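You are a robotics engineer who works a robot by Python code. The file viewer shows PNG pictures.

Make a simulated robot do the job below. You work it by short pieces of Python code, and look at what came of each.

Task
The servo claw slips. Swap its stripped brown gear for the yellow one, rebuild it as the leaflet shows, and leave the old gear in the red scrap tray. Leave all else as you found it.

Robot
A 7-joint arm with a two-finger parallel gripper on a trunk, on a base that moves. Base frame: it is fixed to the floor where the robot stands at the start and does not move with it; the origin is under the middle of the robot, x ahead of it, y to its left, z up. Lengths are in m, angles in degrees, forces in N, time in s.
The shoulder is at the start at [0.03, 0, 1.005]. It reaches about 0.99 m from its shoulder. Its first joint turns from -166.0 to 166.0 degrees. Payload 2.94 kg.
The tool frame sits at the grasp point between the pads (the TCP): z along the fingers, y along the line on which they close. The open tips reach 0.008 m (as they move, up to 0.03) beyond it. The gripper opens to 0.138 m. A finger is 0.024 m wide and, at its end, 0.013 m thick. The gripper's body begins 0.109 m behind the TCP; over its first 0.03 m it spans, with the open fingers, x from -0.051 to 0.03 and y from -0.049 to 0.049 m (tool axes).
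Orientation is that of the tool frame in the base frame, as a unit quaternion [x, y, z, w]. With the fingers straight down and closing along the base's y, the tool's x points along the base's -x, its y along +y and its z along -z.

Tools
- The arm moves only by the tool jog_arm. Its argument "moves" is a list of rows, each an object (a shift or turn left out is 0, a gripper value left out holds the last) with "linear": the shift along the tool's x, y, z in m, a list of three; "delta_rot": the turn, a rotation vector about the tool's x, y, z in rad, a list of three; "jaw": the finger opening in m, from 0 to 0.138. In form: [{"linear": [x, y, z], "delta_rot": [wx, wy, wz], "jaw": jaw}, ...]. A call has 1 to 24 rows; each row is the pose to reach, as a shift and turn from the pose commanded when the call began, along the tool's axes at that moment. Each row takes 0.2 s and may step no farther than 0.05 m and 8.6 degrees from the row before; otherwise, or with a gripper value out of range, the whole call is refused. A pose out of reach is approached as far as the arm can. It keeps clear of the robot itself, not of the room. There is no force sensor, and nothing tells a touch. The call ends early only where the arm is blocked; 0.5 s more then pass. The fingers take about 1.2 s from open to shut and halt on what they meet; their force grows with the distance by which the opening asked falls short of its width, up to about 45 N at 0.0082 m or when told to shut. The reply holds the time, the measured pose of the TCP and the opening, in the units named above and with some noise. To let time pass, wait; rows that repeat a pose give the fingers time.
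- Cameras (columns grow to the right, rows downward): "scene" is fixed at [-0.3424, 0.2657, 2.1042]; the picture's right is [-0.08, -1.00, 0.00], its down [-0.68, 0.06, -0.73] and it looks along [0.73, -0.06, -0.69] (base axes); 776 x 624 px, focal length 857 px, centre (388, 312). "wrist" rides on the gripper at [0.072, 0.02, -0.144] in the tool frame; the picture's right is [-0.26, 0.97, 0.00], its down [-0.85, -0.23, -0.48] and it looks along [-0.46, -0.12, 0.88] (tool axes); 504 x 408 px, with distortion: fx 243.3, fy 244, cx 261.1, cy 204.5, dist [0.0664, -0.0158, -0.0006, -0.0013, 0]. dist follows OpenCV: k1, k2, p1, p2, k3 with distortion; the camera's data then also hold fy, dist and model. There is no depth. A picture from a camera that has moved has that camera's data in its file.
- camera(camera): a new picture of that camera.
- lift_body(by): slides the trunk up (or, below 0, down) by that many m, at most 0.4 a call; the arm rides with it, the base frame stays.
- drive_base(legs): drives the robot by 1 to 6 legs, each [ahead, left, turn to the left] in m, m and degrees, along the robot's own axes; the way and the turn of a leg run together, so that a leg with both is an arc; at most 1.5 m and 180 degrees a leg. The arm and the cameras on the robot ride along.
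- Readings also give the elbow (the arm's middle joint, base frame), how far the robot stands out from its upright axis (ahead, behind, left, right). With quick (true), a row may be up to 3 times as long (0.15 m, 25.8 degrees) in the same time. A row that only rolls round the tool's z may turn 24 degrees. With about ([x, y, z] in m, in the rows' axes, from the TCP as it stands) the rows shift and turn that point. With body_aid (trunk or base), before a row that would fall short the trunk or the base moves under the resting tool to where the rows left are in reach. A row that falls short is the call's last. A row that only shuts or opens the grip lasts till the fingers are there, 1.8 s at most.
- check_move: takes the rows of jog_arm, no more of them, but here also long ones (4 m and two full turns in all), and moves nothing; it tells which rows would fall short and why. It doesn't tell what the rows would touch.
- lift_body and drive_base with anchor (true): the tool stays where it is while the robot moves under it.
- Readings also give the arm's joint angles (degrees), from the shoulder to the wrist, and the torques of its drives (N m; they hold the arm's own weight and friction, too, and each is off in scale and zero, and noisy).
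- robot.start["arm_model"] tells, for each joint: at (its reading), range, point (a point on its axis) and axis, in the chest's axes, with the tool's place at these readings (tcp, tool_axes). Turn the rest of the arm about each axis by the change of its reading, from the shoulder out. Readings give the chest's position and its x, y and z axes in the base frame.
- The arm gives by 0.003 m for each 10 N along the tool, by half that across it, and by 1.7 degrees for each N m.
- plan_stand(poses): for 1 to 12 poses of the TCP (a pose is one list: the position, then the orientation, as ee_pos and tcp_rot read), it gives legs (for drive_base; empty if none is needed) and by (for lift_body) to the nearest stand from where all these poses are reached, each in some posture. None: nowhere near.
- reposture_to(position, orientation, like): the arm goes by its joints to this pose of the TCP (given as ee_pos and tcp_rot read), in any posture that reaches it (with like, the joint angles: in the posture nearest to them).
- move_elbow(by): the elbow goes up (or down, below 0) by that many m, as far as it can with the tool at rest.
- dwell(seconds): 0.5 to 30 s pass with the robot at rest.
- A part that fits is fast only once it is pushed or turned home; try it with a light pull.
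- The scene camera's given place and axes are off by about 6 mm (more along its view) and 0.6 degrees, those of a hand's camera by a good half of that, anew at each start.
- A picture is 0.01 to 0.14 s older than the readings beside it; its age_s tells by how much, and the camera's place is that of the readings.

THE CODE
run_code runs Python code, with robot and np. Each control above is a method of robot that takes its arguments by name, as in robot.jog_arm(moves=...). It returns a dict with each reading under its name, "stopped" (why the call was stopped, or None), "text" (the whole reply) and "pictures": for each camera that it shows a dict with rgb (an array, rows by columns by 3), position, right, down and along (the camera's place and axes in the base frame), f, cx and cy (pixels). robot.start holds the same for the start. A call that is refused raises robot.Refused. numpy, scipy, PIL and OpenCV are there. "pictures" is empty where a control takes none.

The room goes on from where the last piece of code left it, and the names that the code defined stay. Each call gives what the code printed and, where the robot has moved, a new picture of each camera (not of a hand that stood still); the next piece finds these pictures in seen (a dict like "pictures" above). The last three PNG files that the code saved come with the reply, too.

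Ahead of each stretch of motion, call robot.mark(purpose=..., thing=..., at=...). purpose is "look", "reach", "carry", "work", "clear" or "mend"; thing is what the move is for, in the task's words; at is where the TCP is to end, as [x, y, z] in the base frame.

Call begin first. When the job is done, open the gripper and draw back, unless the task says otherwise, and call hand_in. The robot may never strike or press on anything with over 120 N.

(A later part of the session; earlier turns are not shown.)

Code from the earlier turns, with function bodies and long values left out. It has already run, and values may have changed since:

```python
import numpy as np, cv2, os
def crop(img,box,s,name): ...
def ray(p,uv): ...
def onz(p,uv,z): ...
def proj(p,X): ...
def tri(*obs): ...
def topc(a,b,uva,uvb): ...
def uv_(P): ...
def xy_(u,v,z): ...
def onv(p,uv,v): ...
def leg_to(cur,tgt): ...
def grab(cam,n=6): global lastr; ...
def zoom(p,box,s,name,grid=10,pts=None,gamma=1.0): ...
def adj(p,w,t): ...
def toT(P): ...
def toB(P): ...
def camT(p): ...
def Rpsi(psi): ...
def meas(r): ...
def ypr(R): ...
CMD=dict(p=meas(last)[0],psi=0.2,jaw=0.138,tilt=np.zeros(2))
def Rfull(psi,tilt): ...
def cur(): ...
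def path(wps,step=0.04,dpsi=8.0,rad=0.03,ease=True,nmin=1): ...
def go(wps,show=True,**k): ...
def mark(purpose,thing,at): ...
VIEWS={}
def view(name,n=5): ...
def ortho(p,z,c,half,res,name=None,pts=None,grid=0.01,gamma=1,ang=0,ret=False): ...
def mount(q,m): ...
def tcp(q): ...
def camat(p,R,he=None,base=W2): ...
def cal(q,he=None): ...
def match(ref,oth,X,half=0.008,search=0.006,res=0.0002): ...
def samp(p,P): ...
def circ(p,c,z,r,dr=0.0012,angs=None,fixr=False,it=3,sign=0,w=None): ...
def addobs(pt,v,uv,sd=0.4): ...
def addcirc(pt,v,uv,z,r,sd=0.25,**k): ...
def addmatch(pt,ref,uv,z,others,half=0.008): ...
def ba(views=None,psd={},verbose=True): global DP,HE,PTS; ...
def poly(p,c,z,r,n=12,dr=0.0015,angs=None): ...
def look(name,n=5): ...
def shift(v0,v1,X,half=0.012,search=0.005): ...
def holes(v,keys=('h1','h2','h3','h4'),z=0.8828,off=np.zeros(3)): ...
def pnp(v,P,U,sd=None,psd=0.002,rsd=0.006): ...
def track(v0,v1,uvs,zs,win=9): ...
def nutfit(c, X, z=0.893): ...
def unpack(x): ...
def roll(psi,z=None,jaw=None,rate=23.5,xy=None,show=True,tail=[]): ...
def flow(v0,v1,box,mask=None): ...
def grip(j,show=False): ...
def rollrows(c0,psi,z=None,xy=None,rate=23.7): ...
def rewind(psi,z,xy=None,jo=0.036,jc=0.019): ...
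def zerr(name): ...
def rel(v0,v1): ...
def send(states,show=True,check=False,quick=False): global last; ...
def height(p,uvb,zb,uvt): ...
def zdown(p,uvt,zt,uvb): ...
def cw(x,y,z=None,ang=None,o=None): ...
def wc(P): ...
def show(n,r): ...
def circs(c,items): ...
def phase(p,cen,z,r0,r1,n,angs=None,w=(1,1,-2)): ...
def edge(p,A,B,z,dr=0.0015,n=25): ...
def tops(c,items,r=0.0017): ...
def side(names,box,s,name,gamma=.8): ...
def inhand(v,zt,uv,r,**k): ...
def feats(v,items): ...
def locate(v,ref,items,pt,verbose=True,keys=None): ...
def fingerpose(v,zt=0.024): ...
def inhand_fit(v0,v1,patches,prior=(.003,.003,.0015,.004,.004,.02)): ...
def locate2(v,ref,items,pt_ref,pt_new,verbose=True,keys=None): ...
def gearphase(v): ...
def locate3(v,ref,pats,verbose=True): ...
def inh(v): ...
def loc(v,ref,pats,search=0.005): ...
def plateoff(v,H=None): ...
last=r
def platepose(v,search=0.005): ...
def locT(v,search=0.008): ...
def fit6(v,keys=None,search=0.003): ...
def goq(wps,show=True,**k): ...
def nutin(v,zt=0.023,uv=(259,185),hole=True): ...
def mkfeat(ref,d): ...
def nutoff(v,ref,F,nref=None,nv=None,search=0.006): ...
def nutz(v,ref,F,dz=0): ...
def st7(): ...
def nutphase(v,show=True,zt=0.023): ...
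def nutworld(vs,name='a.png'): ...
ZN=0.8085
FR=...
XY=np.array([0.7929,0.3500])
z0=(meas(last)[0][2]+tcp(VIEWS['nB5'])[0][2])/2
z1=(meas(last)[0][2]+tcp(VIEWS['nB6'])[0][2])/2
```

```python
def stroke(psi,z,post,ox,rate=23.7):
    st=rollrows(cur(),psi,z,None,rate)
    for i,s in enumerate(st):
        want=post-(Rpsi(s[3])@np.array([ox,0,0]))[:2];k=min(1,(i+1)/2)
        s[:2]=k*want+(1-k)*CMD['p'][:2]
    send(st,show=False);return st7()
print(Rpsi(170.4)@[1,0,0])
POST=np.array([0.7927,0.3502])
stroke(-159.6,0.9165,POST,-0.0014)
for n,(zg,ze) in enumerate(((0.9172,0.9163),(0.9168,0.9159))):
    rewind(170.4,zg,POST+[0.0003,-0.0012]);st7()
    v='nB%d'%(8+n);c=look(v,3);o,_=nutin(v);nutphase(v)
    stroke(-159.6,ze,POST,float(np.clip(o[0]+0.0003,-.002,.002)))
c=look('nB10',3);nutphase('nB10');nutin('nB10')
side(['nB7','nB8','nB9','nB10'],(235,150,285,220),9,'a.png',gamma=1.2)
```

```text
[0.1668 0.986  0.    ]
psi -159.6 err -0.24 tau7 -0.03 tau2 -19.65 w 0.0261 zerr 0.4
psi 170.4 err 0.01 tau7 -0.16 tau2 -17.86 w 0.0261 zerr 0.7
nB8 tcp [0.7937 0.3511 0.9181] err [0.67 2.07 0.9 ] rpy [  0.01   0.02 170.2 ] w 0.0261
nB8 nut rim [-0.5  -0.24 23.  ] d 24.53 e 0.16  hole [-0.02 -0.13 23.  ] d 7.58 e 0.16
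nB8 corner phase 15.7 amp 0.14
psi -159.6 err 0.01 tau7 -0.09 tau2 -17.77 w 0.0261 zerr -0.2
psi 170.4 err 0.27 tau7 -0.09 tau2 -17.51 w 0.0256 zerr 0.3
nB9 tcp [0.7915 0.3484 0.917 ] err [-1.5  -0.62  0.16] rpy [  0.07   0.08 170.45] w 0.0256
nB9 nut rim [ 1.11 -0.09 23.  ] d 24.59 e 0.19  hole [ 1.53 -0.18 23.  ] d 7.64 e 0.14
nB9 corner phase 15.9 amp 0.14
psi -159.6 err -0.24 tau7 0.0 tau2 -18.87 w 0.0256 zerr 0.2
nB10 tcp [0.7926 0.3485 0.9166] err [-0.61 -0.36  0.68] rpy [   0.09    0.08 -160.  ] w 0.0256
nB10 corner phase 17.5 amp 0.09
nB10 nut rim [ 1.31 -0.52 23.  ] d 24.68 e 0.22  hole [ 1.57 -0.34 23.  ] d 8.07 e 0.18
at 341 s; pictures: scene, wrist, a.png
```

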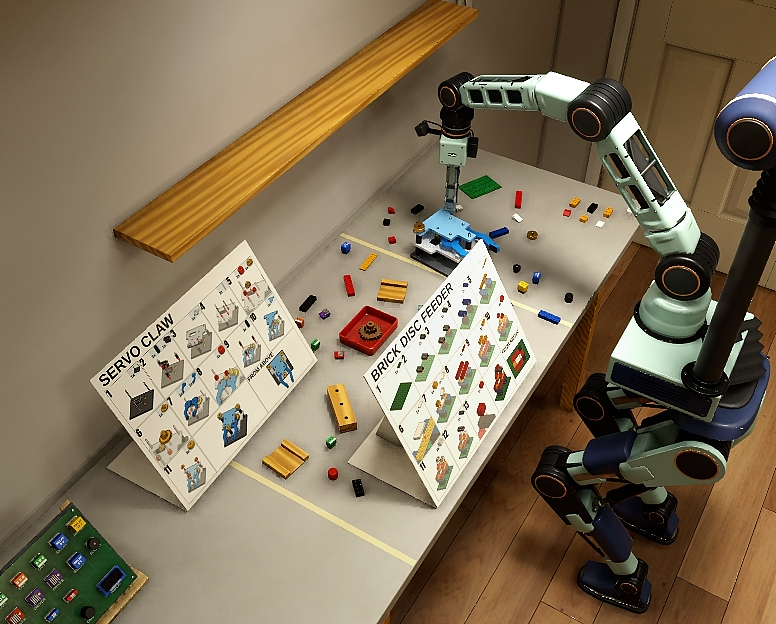

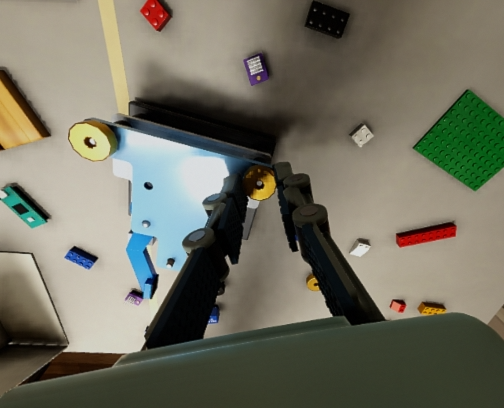

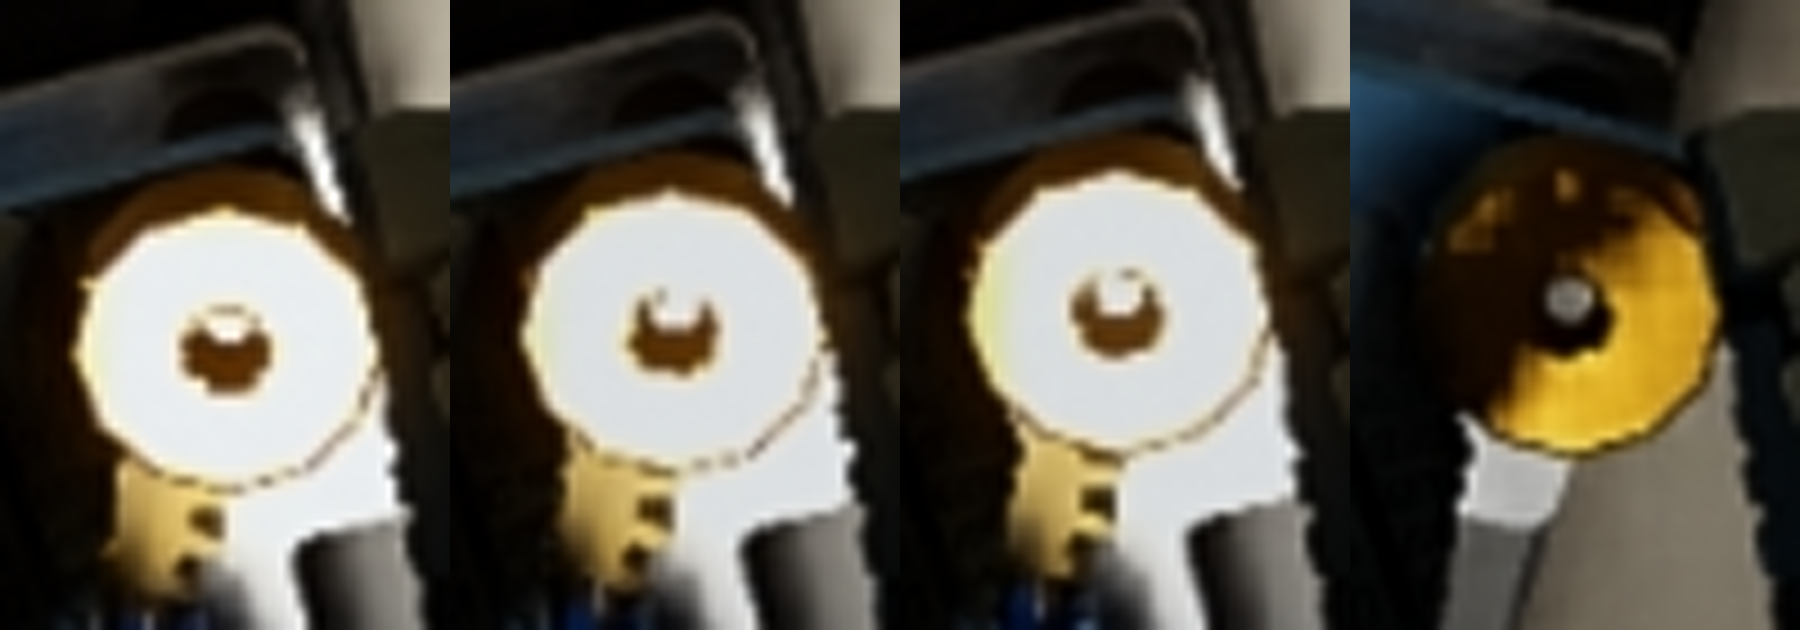

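```python
rewind(170.4,0.9162,POST+[0.0002,-0.0006],jc=0.012);st7()
c=look('nB11',3);o,_=nutin('nB11');ph=nutphase('nB11');ox=float(np.clip(o[0]+0.0002,-.002,.002))
t7,e,w=stroke(20.4,0.9157,POST,ox)
c=look('nB12',3)
vs=['nB11','nB12']
for i in range(3):
    if t7>0.13: break
    t7,e,w=stroke(CMD['psi']-45,0.9156,POST,ox,rate=15);v='nB13_%d'%i;c=look(v,3);nutphase(v);vs.append(v)
nutworld(vs[-4:])
```

```text
psi 170.4 err -0.2 tau7 -0.11 tau2 -18.04 w 0.0256 zerr -0.8
nB11 tcp [0.7922 0.3496 0.9166] err [-0.67 -0.05  0.45] rpy [ -0.16   0.14 170.08] w 0.0256
nB11 nut rim [ 0.77 -0.13 23.  ] d 24.32 e 0.17  hole [ 1.05 -0.08 23.  ] d 7.42 e 0.09
nB11 corner phase 16.2 amp 0.16
psi 20.4 err 0.01 tau7 0.1 tau2 -17.94 w 0.0256 zerr 0.3
nB12 tcp [0.7922 0.3517 0.9165] err [-0.17  0.55  0.84] rpy [ 0.09 -0.07 20.44] w 0.0256
psi -24.6 err 0.51 tau7 0.13 tau2 -18.29 w 0.0256 zerr 0.8
nB13_0 tcp [0.7923 0.3514 0.9166] err [-0.77  0.31  1.03] rpy [  0.41  -0.03 -24.44] w 0.0256
nB13_0 corner phase 13.7 amp 0.14
psi -69.6 err 0.34 tau7 0.23 tau2 -17.99 w 0.0256 zerr 0.6
nB13_1 tcp [0.7932 0.3521 0.9159] err [-0.45  1.53  0.25] rpy [  0.28  -0.   -69.42] w 0.0256
nB13_1 corner phase 15.5 amp 0.11
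at 349 s; pictures: scene, wrist, a.png
```

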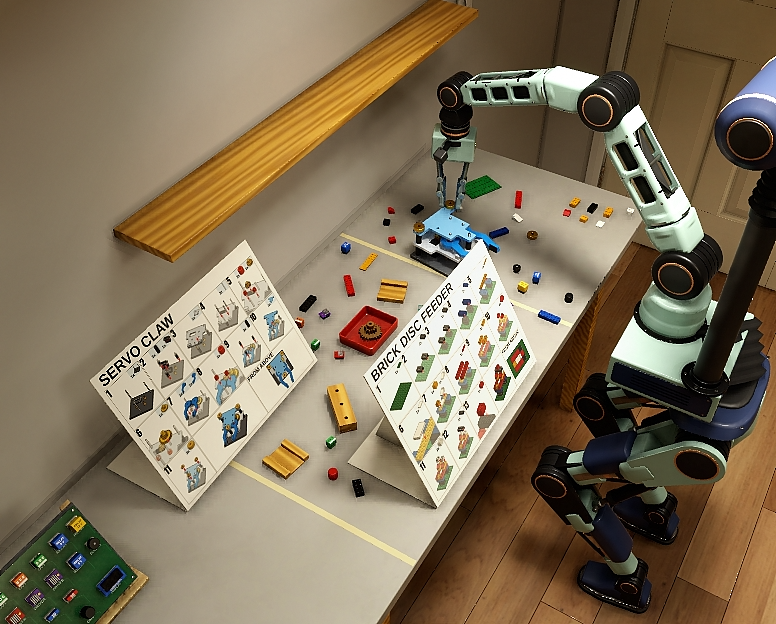

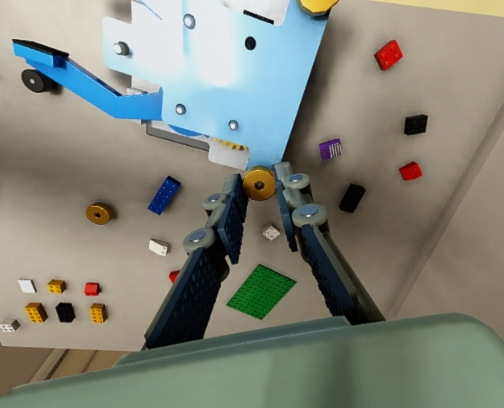

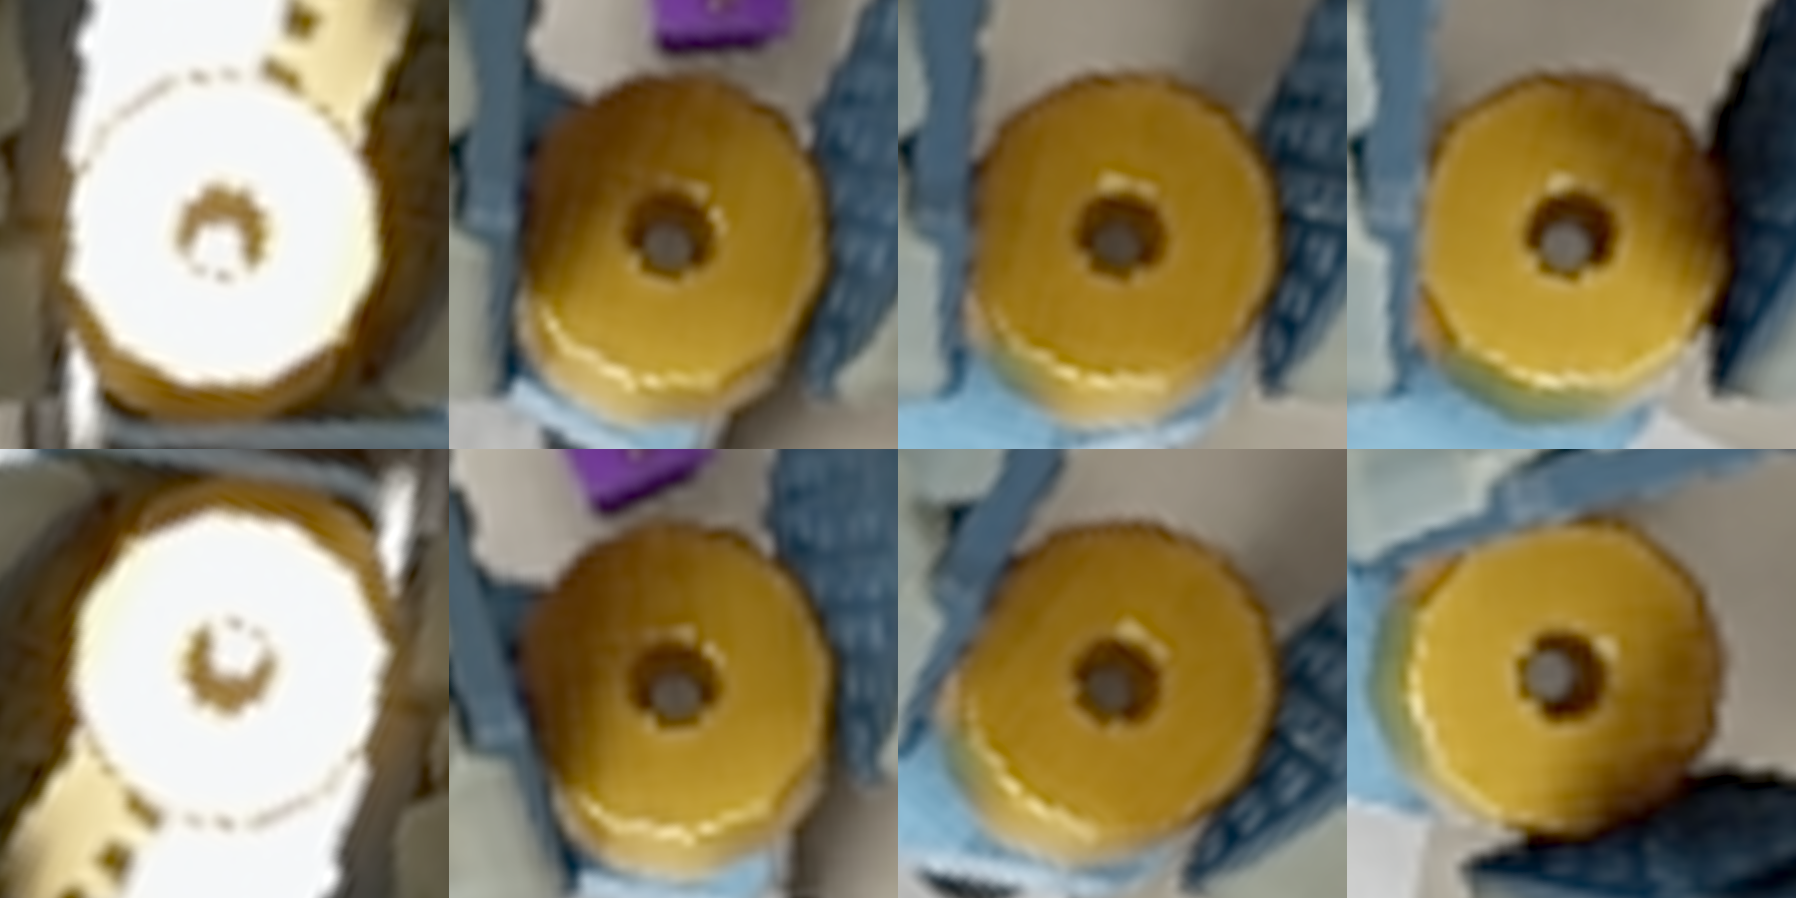

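```python
vs=['nB13_1'];ph=15.5
for i in range(4):
    t7,e,w=stroke(CMD['psi']-20,0.9156,POST,ox,rate=10);v='nB14_%d'%i;c=look(v,3);p2=nutphase(v);vs.append(v)
    lag=(p2-ph+5)%30-5;ph=p2
    if t7>0.5 or lag>5: break
nutworld(vs[-4:])
```

```text
psi -89.6 err 0.69 tau7 0.21 tau2 -19.26 w 0.0258 zerr 0.6
nB14_0 tcp [0.7926 0.3502 0.916 ] err [-1.04  0.    0.4 ] rpy [  0.43  -0.14 -89.19] w 0.0258
nB14_0 corner phase 18.1 amp 0.13
psi -109.6 err 0.42 tau7 0.25 tau2 -18.1 w 0.0258 zerr 0.5
nB14_1 tcp [0.7914 0.3518 0.9182] err [-2.19  1.93  2.6 ] rpy [   0.06   -0.08 -109.28] w 0.0258
nB14_1 corner phase 26.0 amp 0.05
at 350 s; pictures: scene, wrist, a.png
```

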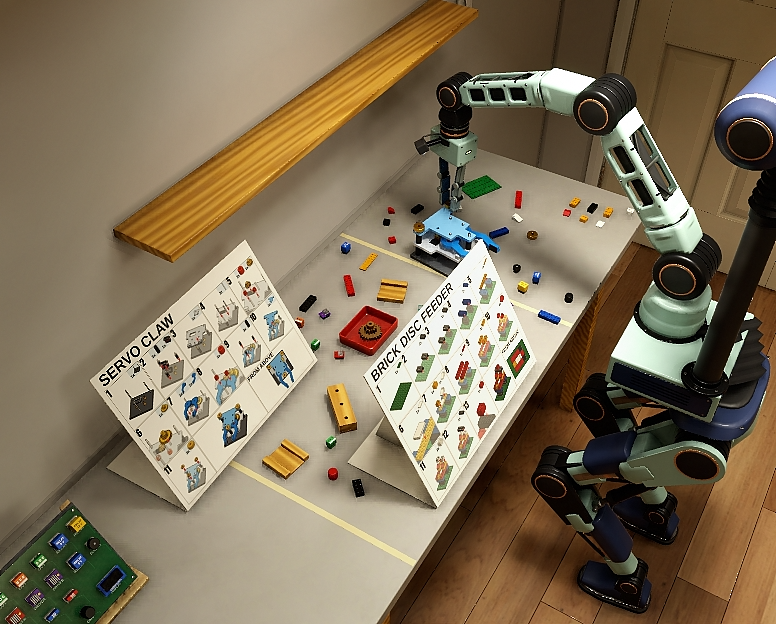

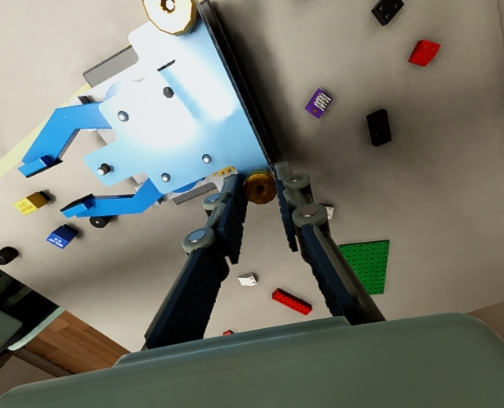

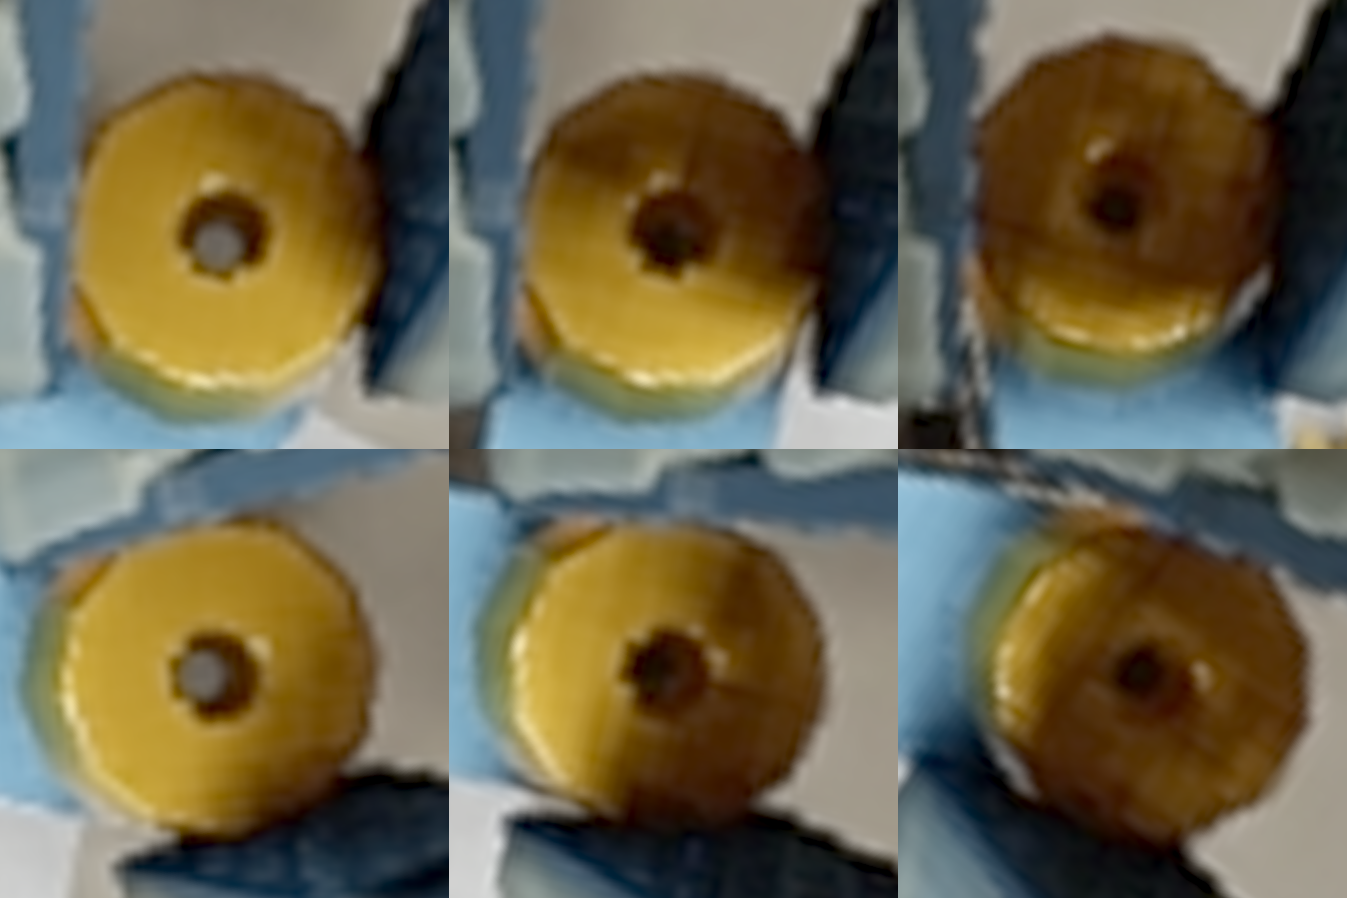

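```python
mark('clear','brass thumb nut',[0.7927,0.3505,0.94])
send([[0.7927,0.3505,0.9165,-109.6,0.012],[0.7927,0.3505,0.9165,-109.6,0.038]],show=False)
c=look('nB15',3);nutphase('nB15')
mark('reach','brass thumb nut',[0.8872,0.170,0.831])
st=path([[0.7927,0.3505,0.942,-104,0.038],[0.8878,0.170,0.942,105,0.036],[0.8878,0.170,0.885,125.4,0.036],[0.8878,0.170,0.858,125.4,0.036]],step=0.03,dpsi=21,rad=0.010)
print(len(st),np.array(st)[:4].round(3))
send(st,quick=True)
c=look('nC0')
Y,r,e,ok=circ(c,[0.8872,0.170],ZN,0.0126,dr=0.0025);print(Y,r*2000,e*1000,ok)
ortho(c,ZN,Y,0.035,0.0001,'a.png',pts=[Y])
```

```text
nB15 tcp [0.7908 0.3496 0.9161] err [-1.94 -0.87 -0.42] rpy [   0.05   -0.03 -109.61] w 0.0384
nB15 corner phase 20.6 amp 0.01
15 [[   0.793    0.35     0.931 -106.463    0.038]
 [   0.8      0.337    0.942  -88.696    0.038]
 [   0.809    0.32     0.942  -68.698    0.038]
 [   0.818    0.303    0.942  -48.7      0.037]]
t 354.4 cmd [  0.8878   0.17     0.858  125.4   ] err mm [-0.3  1.8 -0.1] rpy [  0.11   0.12 125.68] w 0.0368 stop None 
  q [48.4, 18.9, 28.0, 115.2, -11.7, 48.7, -139.3] tau [0.13, -12.95, 1.12, -6.09, 0.05, -0.1, -0.04]
nC0 tcp [0.8883 0.1706 0.8584] err [0.46 0.59 0.36] rpy [  0.15   0.1  125.47] w 0.0368
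[0.8872 0.1696 0.8085] 24.454769125395956 0.08882797995372026 1.0
at 354 s; pictures: scene, wrist, a.png
```

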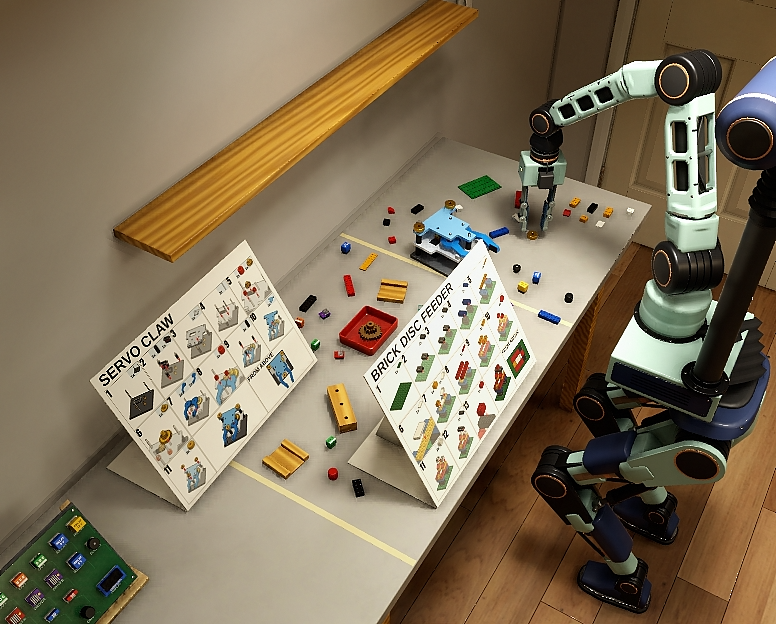

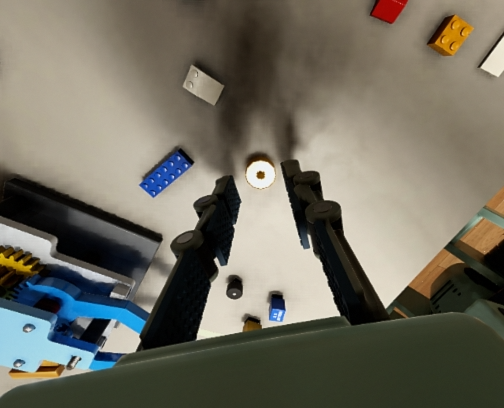

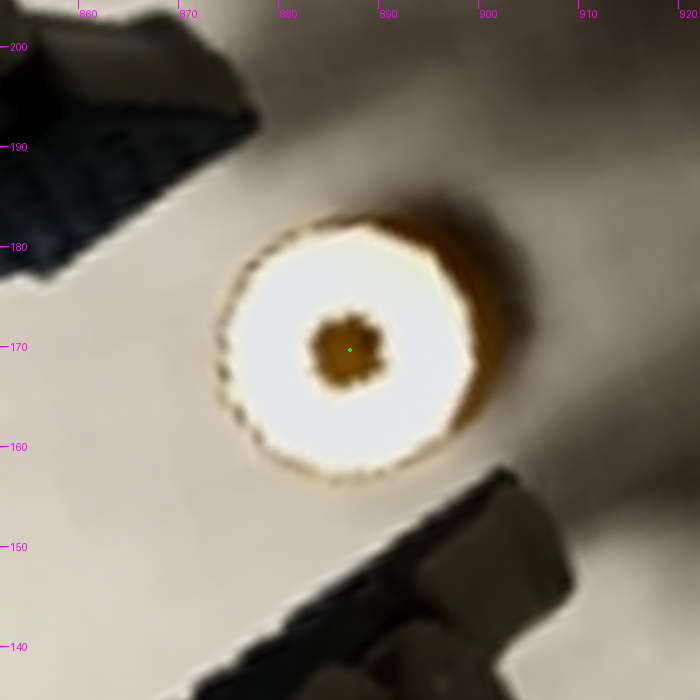

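```python
go([[0.8876,0.1699,0.8312,128,0.036]],step=0.015)
c=look('nC1',3);o,_=nutin('nC1');nutphase('nC1')
if abs(o[0])<0.0013 and abs(o[1])<0.003:
    grip(0.019,True);c=look('nC2',3);NH,_=nutin('nC2');nutphase('nC2')
```

```text
t 355.4 cmd [  0.8876   0.1699   0.8312 128.    ] err mm [0.2 0.1 0.8] rpy [  0.12   0.11 128.32] w 0.0368 stop None 
  q [47.8, 21.5, 27.5, 116.8, -13.9, 45.0, -139.9] tau [0.47, -13.21, 1.17, -5.65, 0.03, -0.07, -0.14]
nC1 tcp [0.8868 0.1694 0.8323] err [-0.75 -0.53  1.13] rpy [  0.13   0.11 127.99] w 0.0368
nC1 nut rim [ 0.55 -0.33 23.  ] d 24.34 e 0.10  hole [ 0.57 -0.25 23.  ] d 7.24 e 0.13
nC1 corner phase 12.7 amp 0.15
t 356.4 cmd [  0.8876   0.1699   0.8312 128.    ] err mm [ 0.1 -0.   0.7] rpy [  0.12   0.11 128.32] w 0.026 stop None 
  q [47.8, 21.5, 27.5, 116.8, -13.9, 44.9, -139.9] tau [0.36, -12.79, 1.4, -5.5, 0.05, 0.02, -0.08]
nC2 tcp [0.8868 0.1692 0.8322] err [-0.76 -0.68  1.02] rpy [  0.13   0.12 128.  ] w 0.026
nC2 nut rim [ 0.51 -0.26 23.  ] d 24.35 e 0.14  hole [ 0.5  -0.12 23.  ] d 7.28 e 0.13
nC2 corner phase 12.8 amp 0.19
at 356 s; pictures: scene, wrist
```

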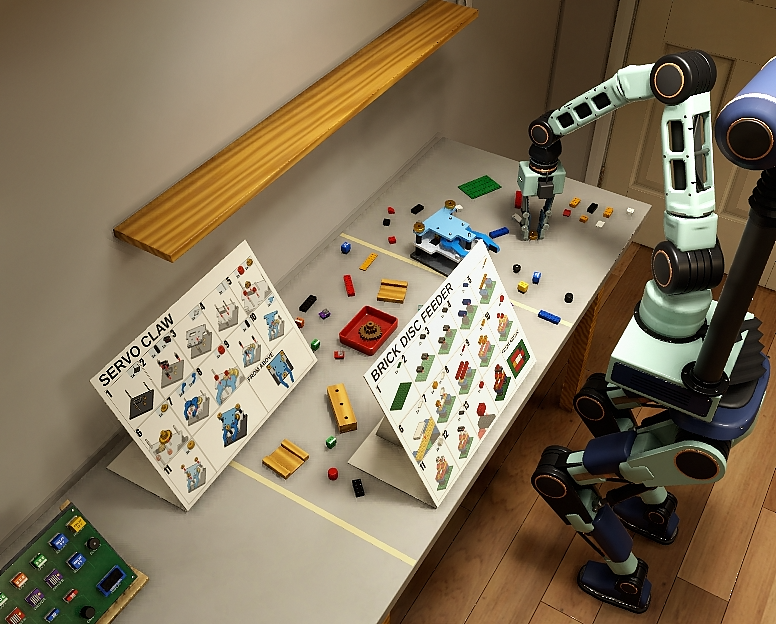

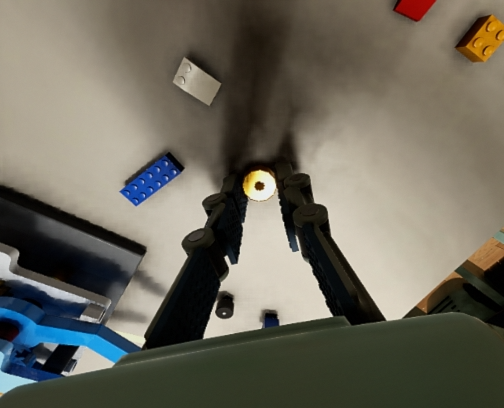

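```python
mark('carry','brass thumb nut',[0.719,0.261,0.919])
go([[0.8876,0.1699,0.90,130,0.019],[0.865,0.182,0.944,137,0.019],[0.7195,0.261,0.944,170.4,0.019],[0.7195,0.261,0.9265,170.4,0.019]],step=0.04,rad=0.02)
c=look('nC3');nutin('nC3')
ims=[np.clip(VIEWS[v]['rgbf'],0,255).astype(np.uint8) for v in ('v1335','nC3')]
zoom(np.hstack(ims),(0,0,1008,408),1.9,'a.png',grid=50)
```

```text
t 358.7 cmd [  0.7195   0.261    0.9265 170.4   ] err mm [-1.6  0.3 -2.1] rpy [  0.32  -0.13 170.67] w 0.026 stop None 
  q [32.6, 23.7, 41.0, 99.5, -16.9, 63.5, -156.6] tau [0.72, -13.65, 2.57, -7.07, 0.17, 0.04, -0.14]
nC3 tcp [0.7169 0.2591 0.9253] err [-2.57 -1.92 -1.17] rpy [  0.24  -0.09 170.39] w 0.026
nC3 nut rim [ 0.48 -0.31 23.  ] d 24.39 e 0.10  hole [ 0.41 -0.19 23.  ] d 7.10 e 0.10
at 359 s; pictures: scene, wrist, a.png
```

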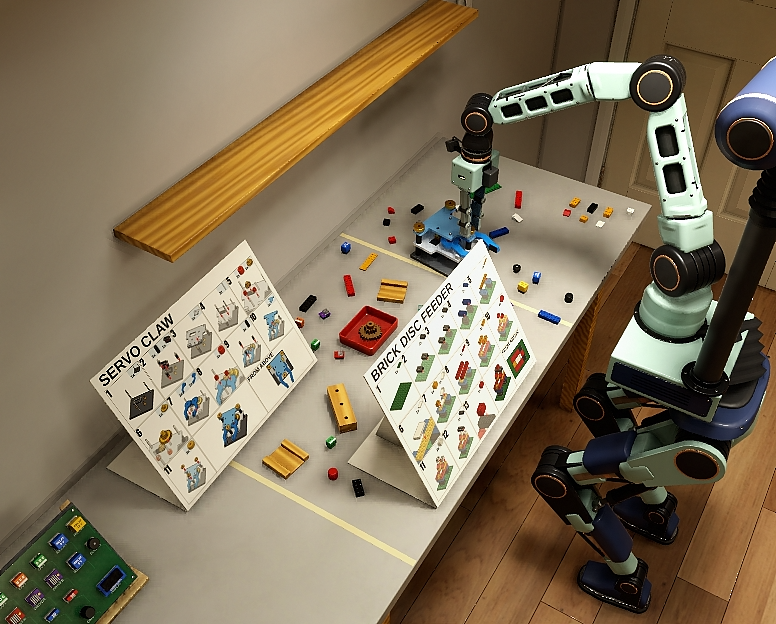

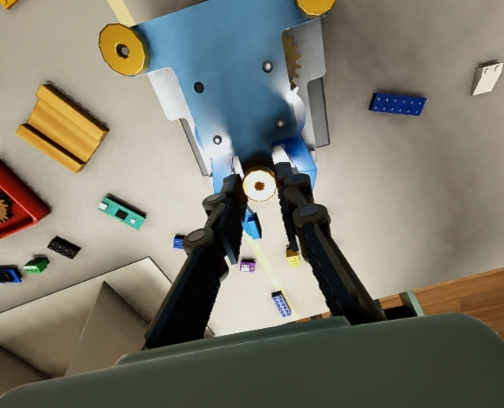

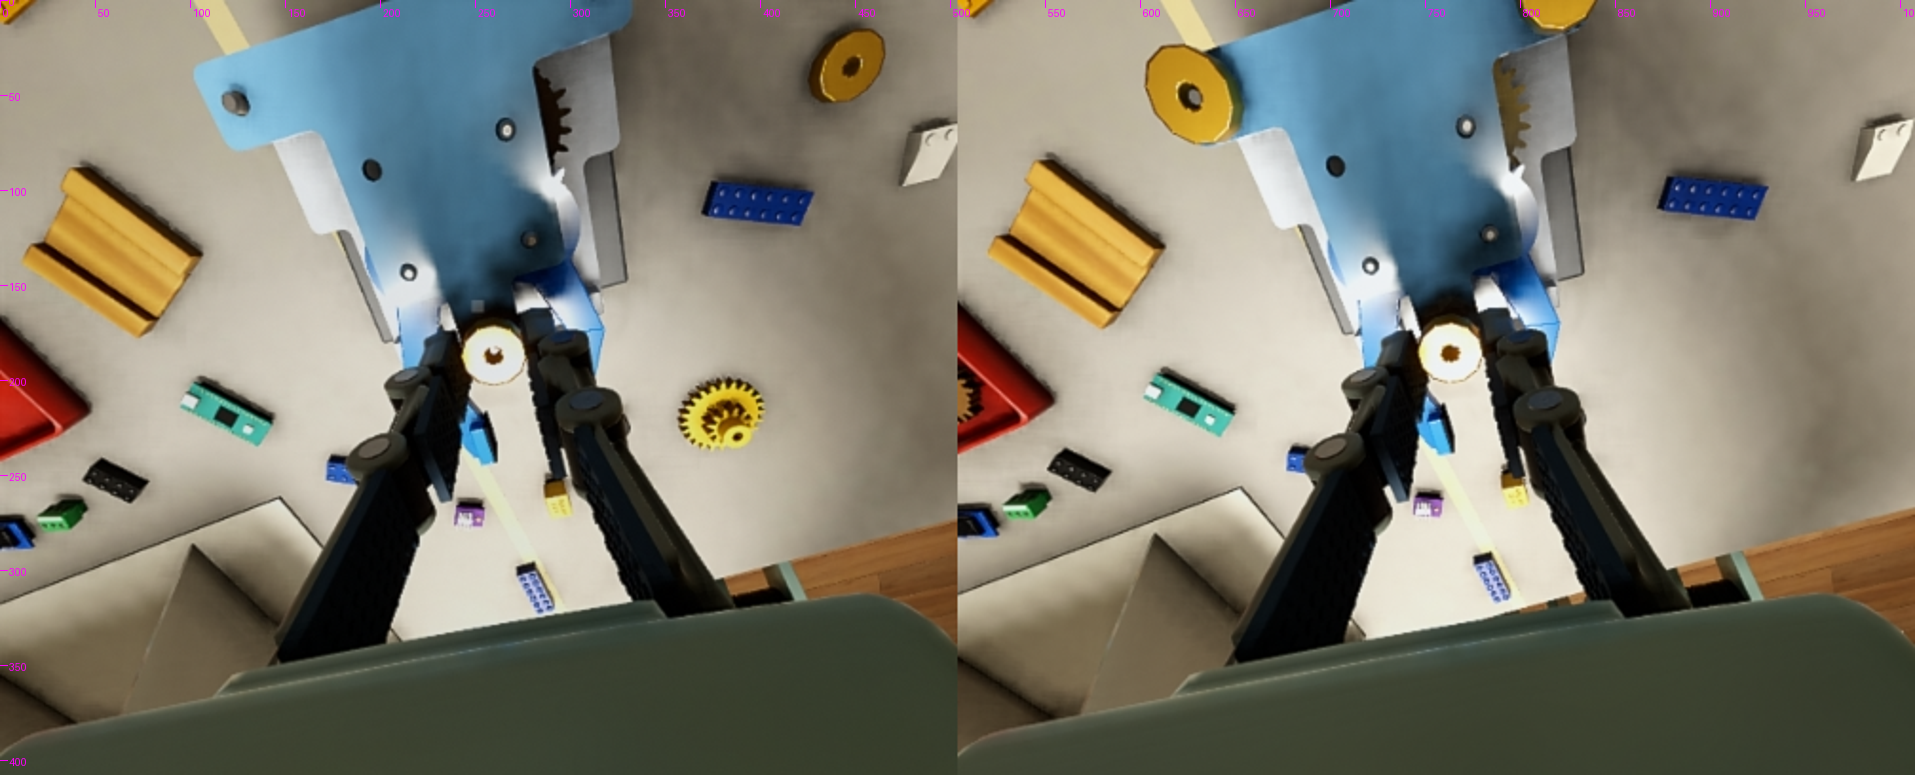

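```python
FF=mkfeat('v1335',{'blue':(399,107,.807,.024),'green':(119,217,.80,.022),'blk':(61,253,.807,.016),'gr':(33,271,.805,.014),'wh2':(488,82,.805,.011),'pur':(247,270,.803,.012),'yel':(293,263,.807,.010),'bl':(282,308,.807,.016)})
FFc=mkfeat('v1335',{'post':(124.5,55,.889,.002),'baseR':(329,147,.805,.006),'baseL':(203,180,.805,.005),'aR':(279,126,.8828,.005),'h4':(196,89,.8828,.005),'aL':(215,143,.8828,.005),'aG':(266,68,.8828,.005)})
p,R=loc('nC3','v1335',FF);c=camat(p,R,base=VIEWS['nC3'])
for k,(X,h) in FFc.items():
    m,s=match(cal('v1335'),c,X,h,0.004,res=0.0001);print(k,((onz(c,m,X[2])-X)*1000).round(2) if m is not None else None,s)
FFc.pop('post');FA={**FF,**FFc}
d=nutoff('nC3','v1335',FA)
for v in ('v','v675','v1005'): nutoff(v,'v1335',FA)
```

```text
nC3 vs v1335 8 res 0.42 rpy [  0.3   -0.13 170.35]
post [2.91 2.17 0.  ] 0.37783733
baseR [0.06 0.18 0.  ] 0.97579706
baseL [-0.03 -0.22  0.  ] 0.9742529
aR [-0.4 -0.5  0. ] 0.7976439
h4 [-0.23 -0.73  0.  ] 0.9925814
aL [-0.16 -0.54  0.  ] 0.9721023
aG [-0.21 -0.4   0.  ] 0.92721313
nC3 vs v1335 13 res 0.89 rpy [  0.49  -0.09 170.35]
nC3 nut rim [ 0.48 -0.31 23.  ] d 24.39 e 0.10  hole [ 0.41 -0.19 23.  ] d 7.10 e 0.10
v1335 nut rim [-0.67 -0.19 23.  ] d 24.32 e 0.10  hole [-0.37 -0.01 23.  ] d 7.61 e 0.15
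  offset mm [-1.2   0.65  5.89]
v vs v1335 12 res 1.33 rpy [  0.11   0.09 170.41]
v nut rim [ 1.18 -0.33 23.  ] d 24.44 e 0.08  hole [ 1.54 -0.13 23.  ] d 7.54 e 0.20
v1335 nut rim [-0.67 -0.19 23.  ] d 24.32 e 0.10  hole [-0.37 -0.01 23.  ] d 7.61 e 0.15
  offset mm [-0.13 -0.29 -3.11]
v675 vs v1335 14 res 0.44 rpy [ -0.25  -0.   170.32]
v675 nut rim [ 0.36 -0.19 23.  ] d 24.33 e 0.14  hole [ 0.58  0.02 23.  ] d 7.59 e 0.15
v1335 nut rim [-0.67 -0.19 23.  ] d 24.32 e 0.10  hole [-0.37 -0.01 23.  ] d 7.61 e 0.15
  offset mm [ 0.06  0.31 -1.  ]
v1005 vs v1335 14 res 0.42 rpy [ -0.14   0.07 170.38]
v1005 nut rim [ 0.03 -0.23 23.  ] d 24.45 e 0.12  hole [ 0.16 -0.13 23.  ] d 7.48 e 0.10
v1335 nut rim [-0.67 -0.19 23.  ] d 24.32 e 0.10  hole [-0.37 -0.01 23.  ] d 7.61 e 0.15
  offset mm [-0.06 -0.01 -1.05]
at 359 s; pictures: none, as the robot has not moved
```

```python
send([[0.7202,0.2607,0.9256,170.4,0.019],[0.7202,0.2607,0.925,170.4,0.019]],show=False)
c=look('nC4',3);d=nutoff('nC4','v1335',FA)
if np.linalg.norm(d[:2])<0.0008:
    send([[0.7201,0.2607,0.922,170.4,0.019],[0.7200,0.2608,0.9195,170.4,0.019],[0.7199,0.2608,0.9178,170.4,0.019]])
    print(zerr('nC5'));d=nutoff('nC5','v1335',FA)
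    side(['v1335','nC4','nC5'],(225,150,295,220),8,'a.png',gamma=1.2)
```

```text
nC4 tcp [0.7186 0.2606 0.9237] err [-1.61 -0.07 -1.3 ] rpy [  0.29  -0.09 170.33] w 0.026
nC4 vs v1335 13 res 0.9 rpy [  0.46  -0.1  170.3 ]
nC4 nut rim [ 0.49 -0.32 23.  ] d 24.40 e 0.13  hole [ 0.41 -0.21 23.  ] d 7.05 e 0.10
v1335 nut rim [-0.67 -0.19 23.  ] d 24.32 e 0.10  hole [-0.37 -0.01 23.  ] d 7.61 e 0.15
  offset mm [0.33 0.48 4.97]
t 359.9 cmd [  0.7199   0.2608   0.9178 170.4   ] err mm [-0.3 -1.4  0.9] rpy [  0.26   0.02 170.56] w 0.026 stop None 
  q [32.6, 24.1, 40.8, 100.0, -17.2, 62.7, -156.4] tau [-0.11, -11.33, 1.56, -5.31, -0.12, -0.33, -0.06]
nC5 tcp [0.7185 0.2604 0.92  ] err [-1.44 -0.43  2.19] rpy [  0.29  -0.08 170.35] w 0.026
1.5453219400924922
nC5 vs v1335 14 res 1.08 rpy [  0.47  -0.14 170.26]
nC5 nut rim [ 0.53 -0.26 23.  ] d 24.34 e 0.15  hole [ 0.74 -0.1  23.  ] d 7.42 e 0.19
v1335 nut rim [-0.67 -0.19 23.  ] d 24.32 e 0.10  hole [-0.37 -0.01 23.  ] d 7.61 e 0.15
  offset mm [0.03 0.43 0.34]
at 360 s; pictures: scene, wrist, a.png
```

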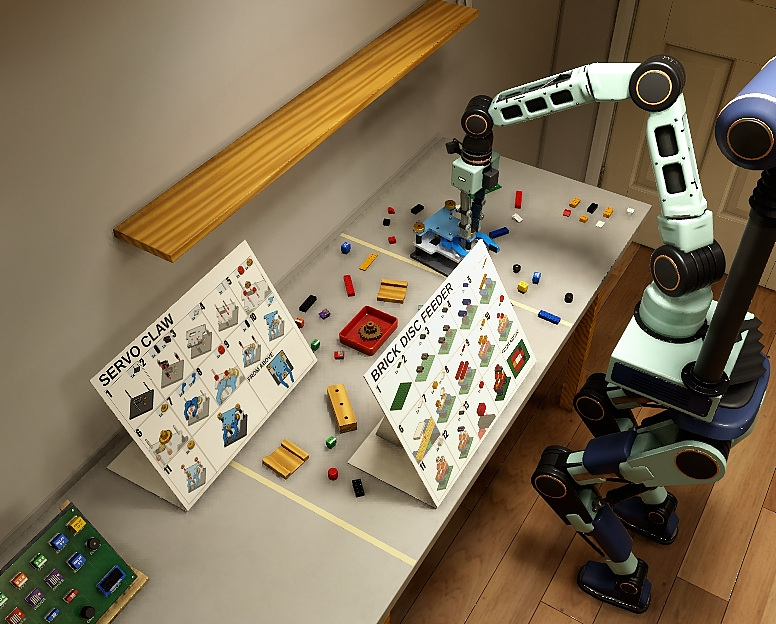

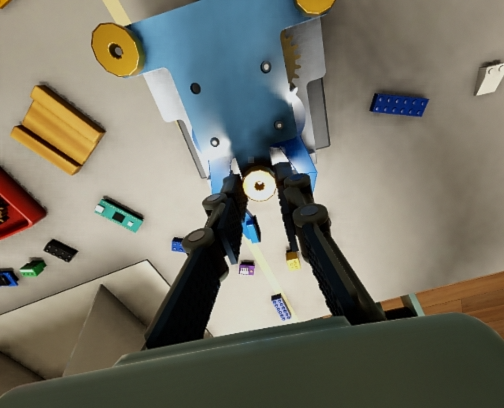

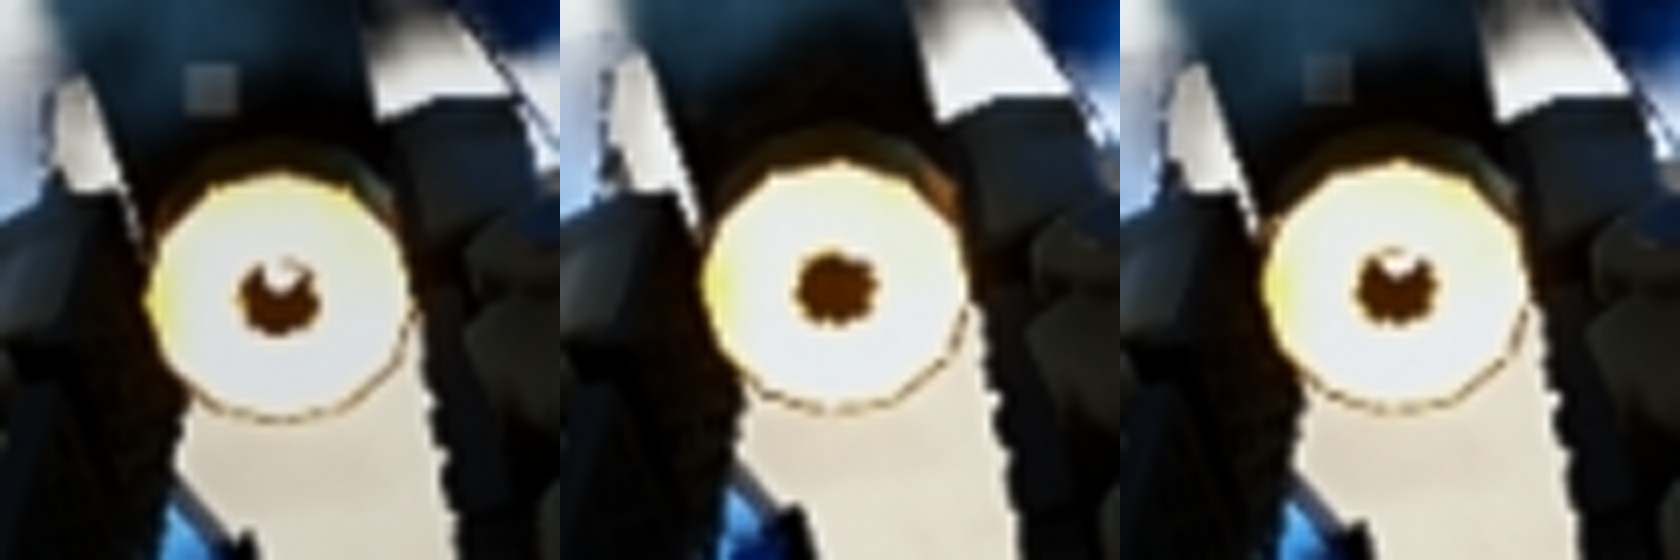

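```python
mark('work','brass thumb nut',[0.719,0.261,0.9155])
POST=np.array([0.7190,0.2610])
stroke(-159.6,0.9172,POST,0.0002)
rewind(170.4,0.9176,POST+[0.0002,-0.0003]);st7()
c=look('nC6',3);d=nutoff('nC6','v1335',FA);o,_=nutin('nC6');nutphase('nC6')
stroke(-159.6,0.9166,POST,float(np.clip(o[0]+0.0002,-.002,.002)))
c=look('nC7',3)
side(['nC5','nC6','nC7'],(225,150,295,220),8,'a.png',gamma=1.2)
```

```text
psi -159.6 err -0.08 tau7 -0.08 tau2 -13.65 w 0.026 zerr 1.2
psi 170.4 err 0.16 tau7 -0.07 tau2 -13.56 w 0.026 zerr -1.3
nC6 tcp [0.7175 0.2604 0.9181] err [-1.69 -0.27  0.52] rpy [  0.05   0.16 170.4 ] w 0.026
nC6 vs v1335 14 res 1.05 rpy [  0.2    0.15 170.39]
nC6 nut rim [-0.37 -0.4  23.  ] d 24.60 e 0.10  hole [-0.1  -0.03 23.  ] d 7.57 e 0.15
v1335 nut rim [-0.67 -0.19 23.  ] d 24.32 e 0.10  hole [-0.37 -0.01 23.  ] d 7.61 e 0.15
  offset mm [-0.23 -0.04 -1.75]
nC6 nut rim [-0.37 -0.4  23.  ] d 24.60 e 0.10  hole [-0.1  -0.03 23.  ] d 7.57 e 0.15
nC6 corner phase 12.5 amp 0.15
psi -159.6 err -0.41 tau7 -0.04 tau2 -15.27 w 0.026 zerr -0.6
nC7 tcp [0.7194 0.2612 0.9162] err [ 0.5   0.06 -0.44] rpy [   0.04    0.26 -160.26] w 0.026
at 371 s; pictures: scene, wrist, a.png
```

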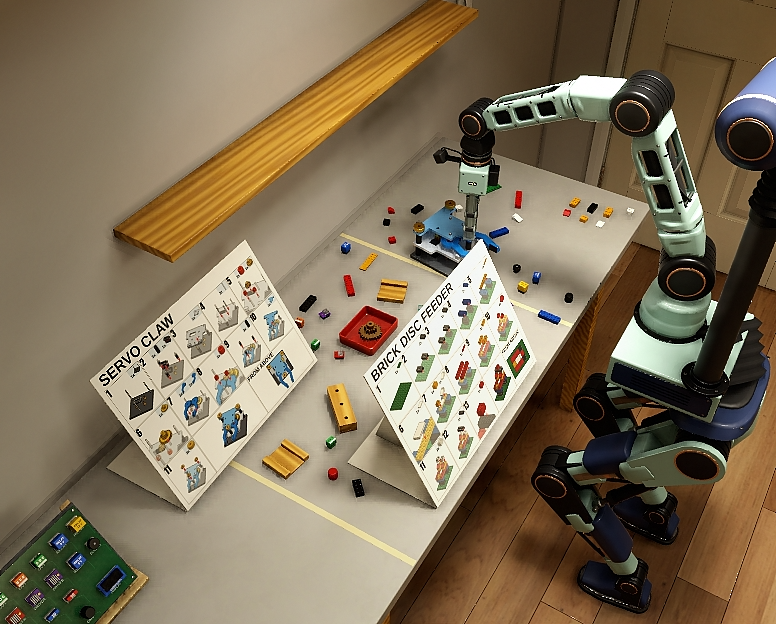

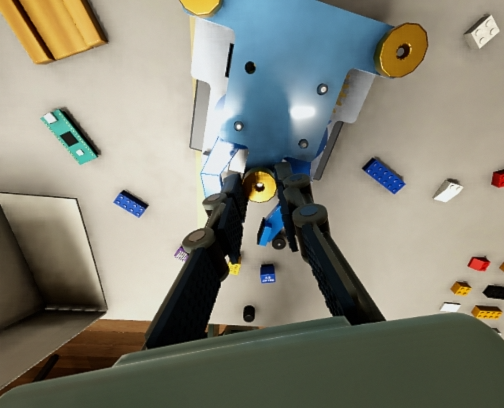

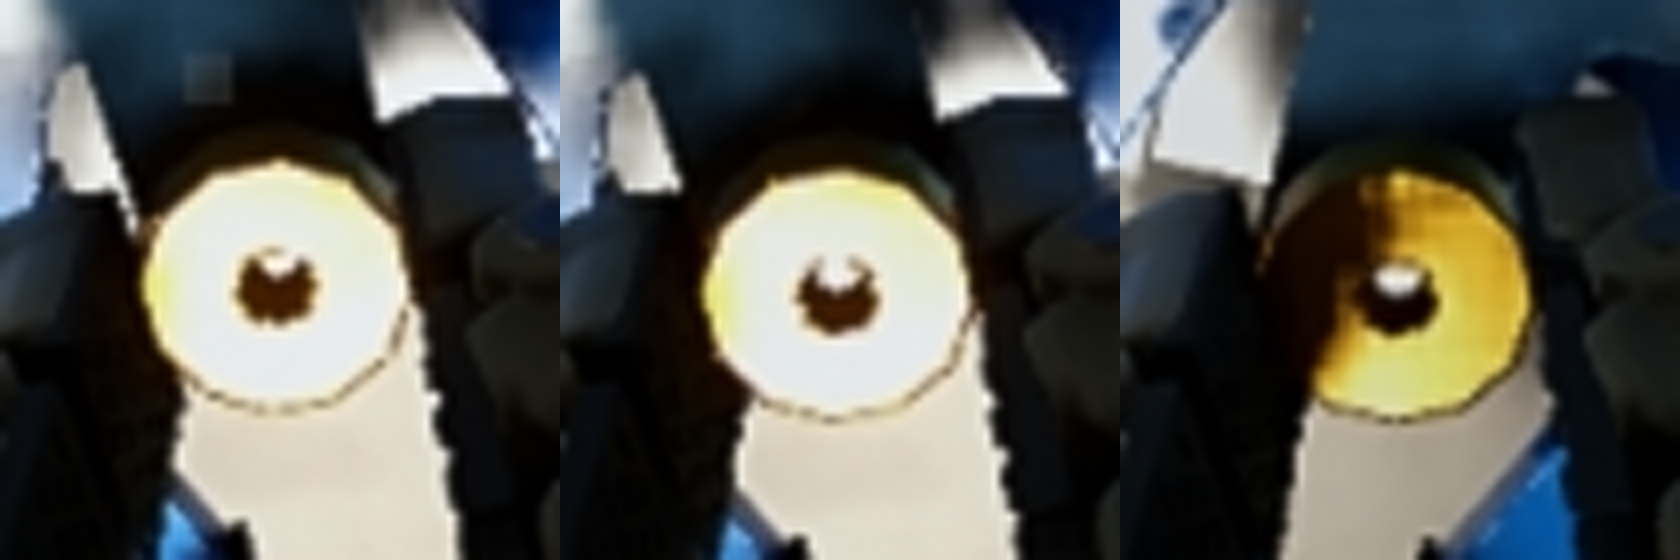

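```python
for n,(zg,ze) in enumerate(((0.9173,0.9164),(0.9170,0.9161))):
    rewind(170.4,zg,POST+[0.0004,-0.0001]);st7()
    v='nC%d'%(8+n);c=look(v,3);o,_=nutin(v);nutphase(v)
    stroke(-159.6,ze,POST,float(np.clip(o[0]+0.0002,-.002,.002)))
rewind(170.4,0.9165,POST+[0.0004,-0.0001],jc=0.012);st7()
c=look('nC10',3);o,_=nutin('nC10');ph=nutphase('nC10');ox=float(np.clip(o[0]+0.0002,-.002,.002))
t7,e,w=stroke(-54.6,0.9159,POST,ox)
c=look('nC11',3);nutphase('nC11');nutin('nC11')
nutworld(['nC10','nC11'])
```

```text
psi 170.4 err 0.27 tau7 -0.15 tau2 -13.42 w 0.0258 zerr -1.0
nC8 tcp [0.7176 0.2599 0.9179] err [-1.75 -1.03  0.59] rpy [  0.03   0.13 170.52] w 0.0258
nC8 nut rim [ 1.16 -0.27 23.  ] d 24.37 e 0.10  hole [ 1.29 -0.29 23.  ] d 7.55 e 0.11
nC8 corner phase 12.9 amp 0.15
psi -159.6 err -0.25 tau7 -0.07 tau2 -14.27 w 0.0258 zerr -0.5
psi 170.4 err 0.05 tau7 -0.08 tau2 -13.19 w 0.0262 zerr -1.2
nC9 tcp [0.7197 0.2602 0.9164] err [ 0.29 -0.73 -0.61] rpy [  0.08   0.01 170.25] w 0.0262
nC9 nut rim [ 0.31 -0.27 23.  ] d 24.35 e 0.15  hole [ 0.51 -0.04 23.  ] d 7.74 e 0.14
nC9 corner phase 13.0 amp 0.14
psi -159.6 err 0.01 tau7 -0.11 tau2 -14.66 w 0.0262 zerr -0.2
psi 170.4 err 0.16 tau7 -0.13 tau2 -13.48 w 0.0262 zerr 0.9
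nC10 tcp [0.7178 0.2612 0.917 ] err [-1.64  0.29  0.47] rpy [ -0.     0.07 170.41] w 0.0262
nC10 nut rim [ 0.27 -0.16 23.  ] d 24.28 e 0.14  hole [ 0.37 -0.05 23.  ] d 7.60 e 0.09
nC10 corner phase 13.2 amp 0.14
psi -54.6 err 0.17 tau7 0.13 tau2 -15.19 w 0.0256 zerr 0.4
nC11 tcp [0.7189 0.2622 0.9168] err [-0.53  0.97  0.89] rpy [ -0.01   0.02 -54.61] w 0.0256
nC11 corner phase 19.3 amp 0.11
nC11 nut rim [-0.16 -0.15 23.  ] d 24.55 e 0.19  hole [ 0.01  0.   23.  ] d 7.21 e 0.09
at 394 s; pictures: scene, wrist, a.png
```

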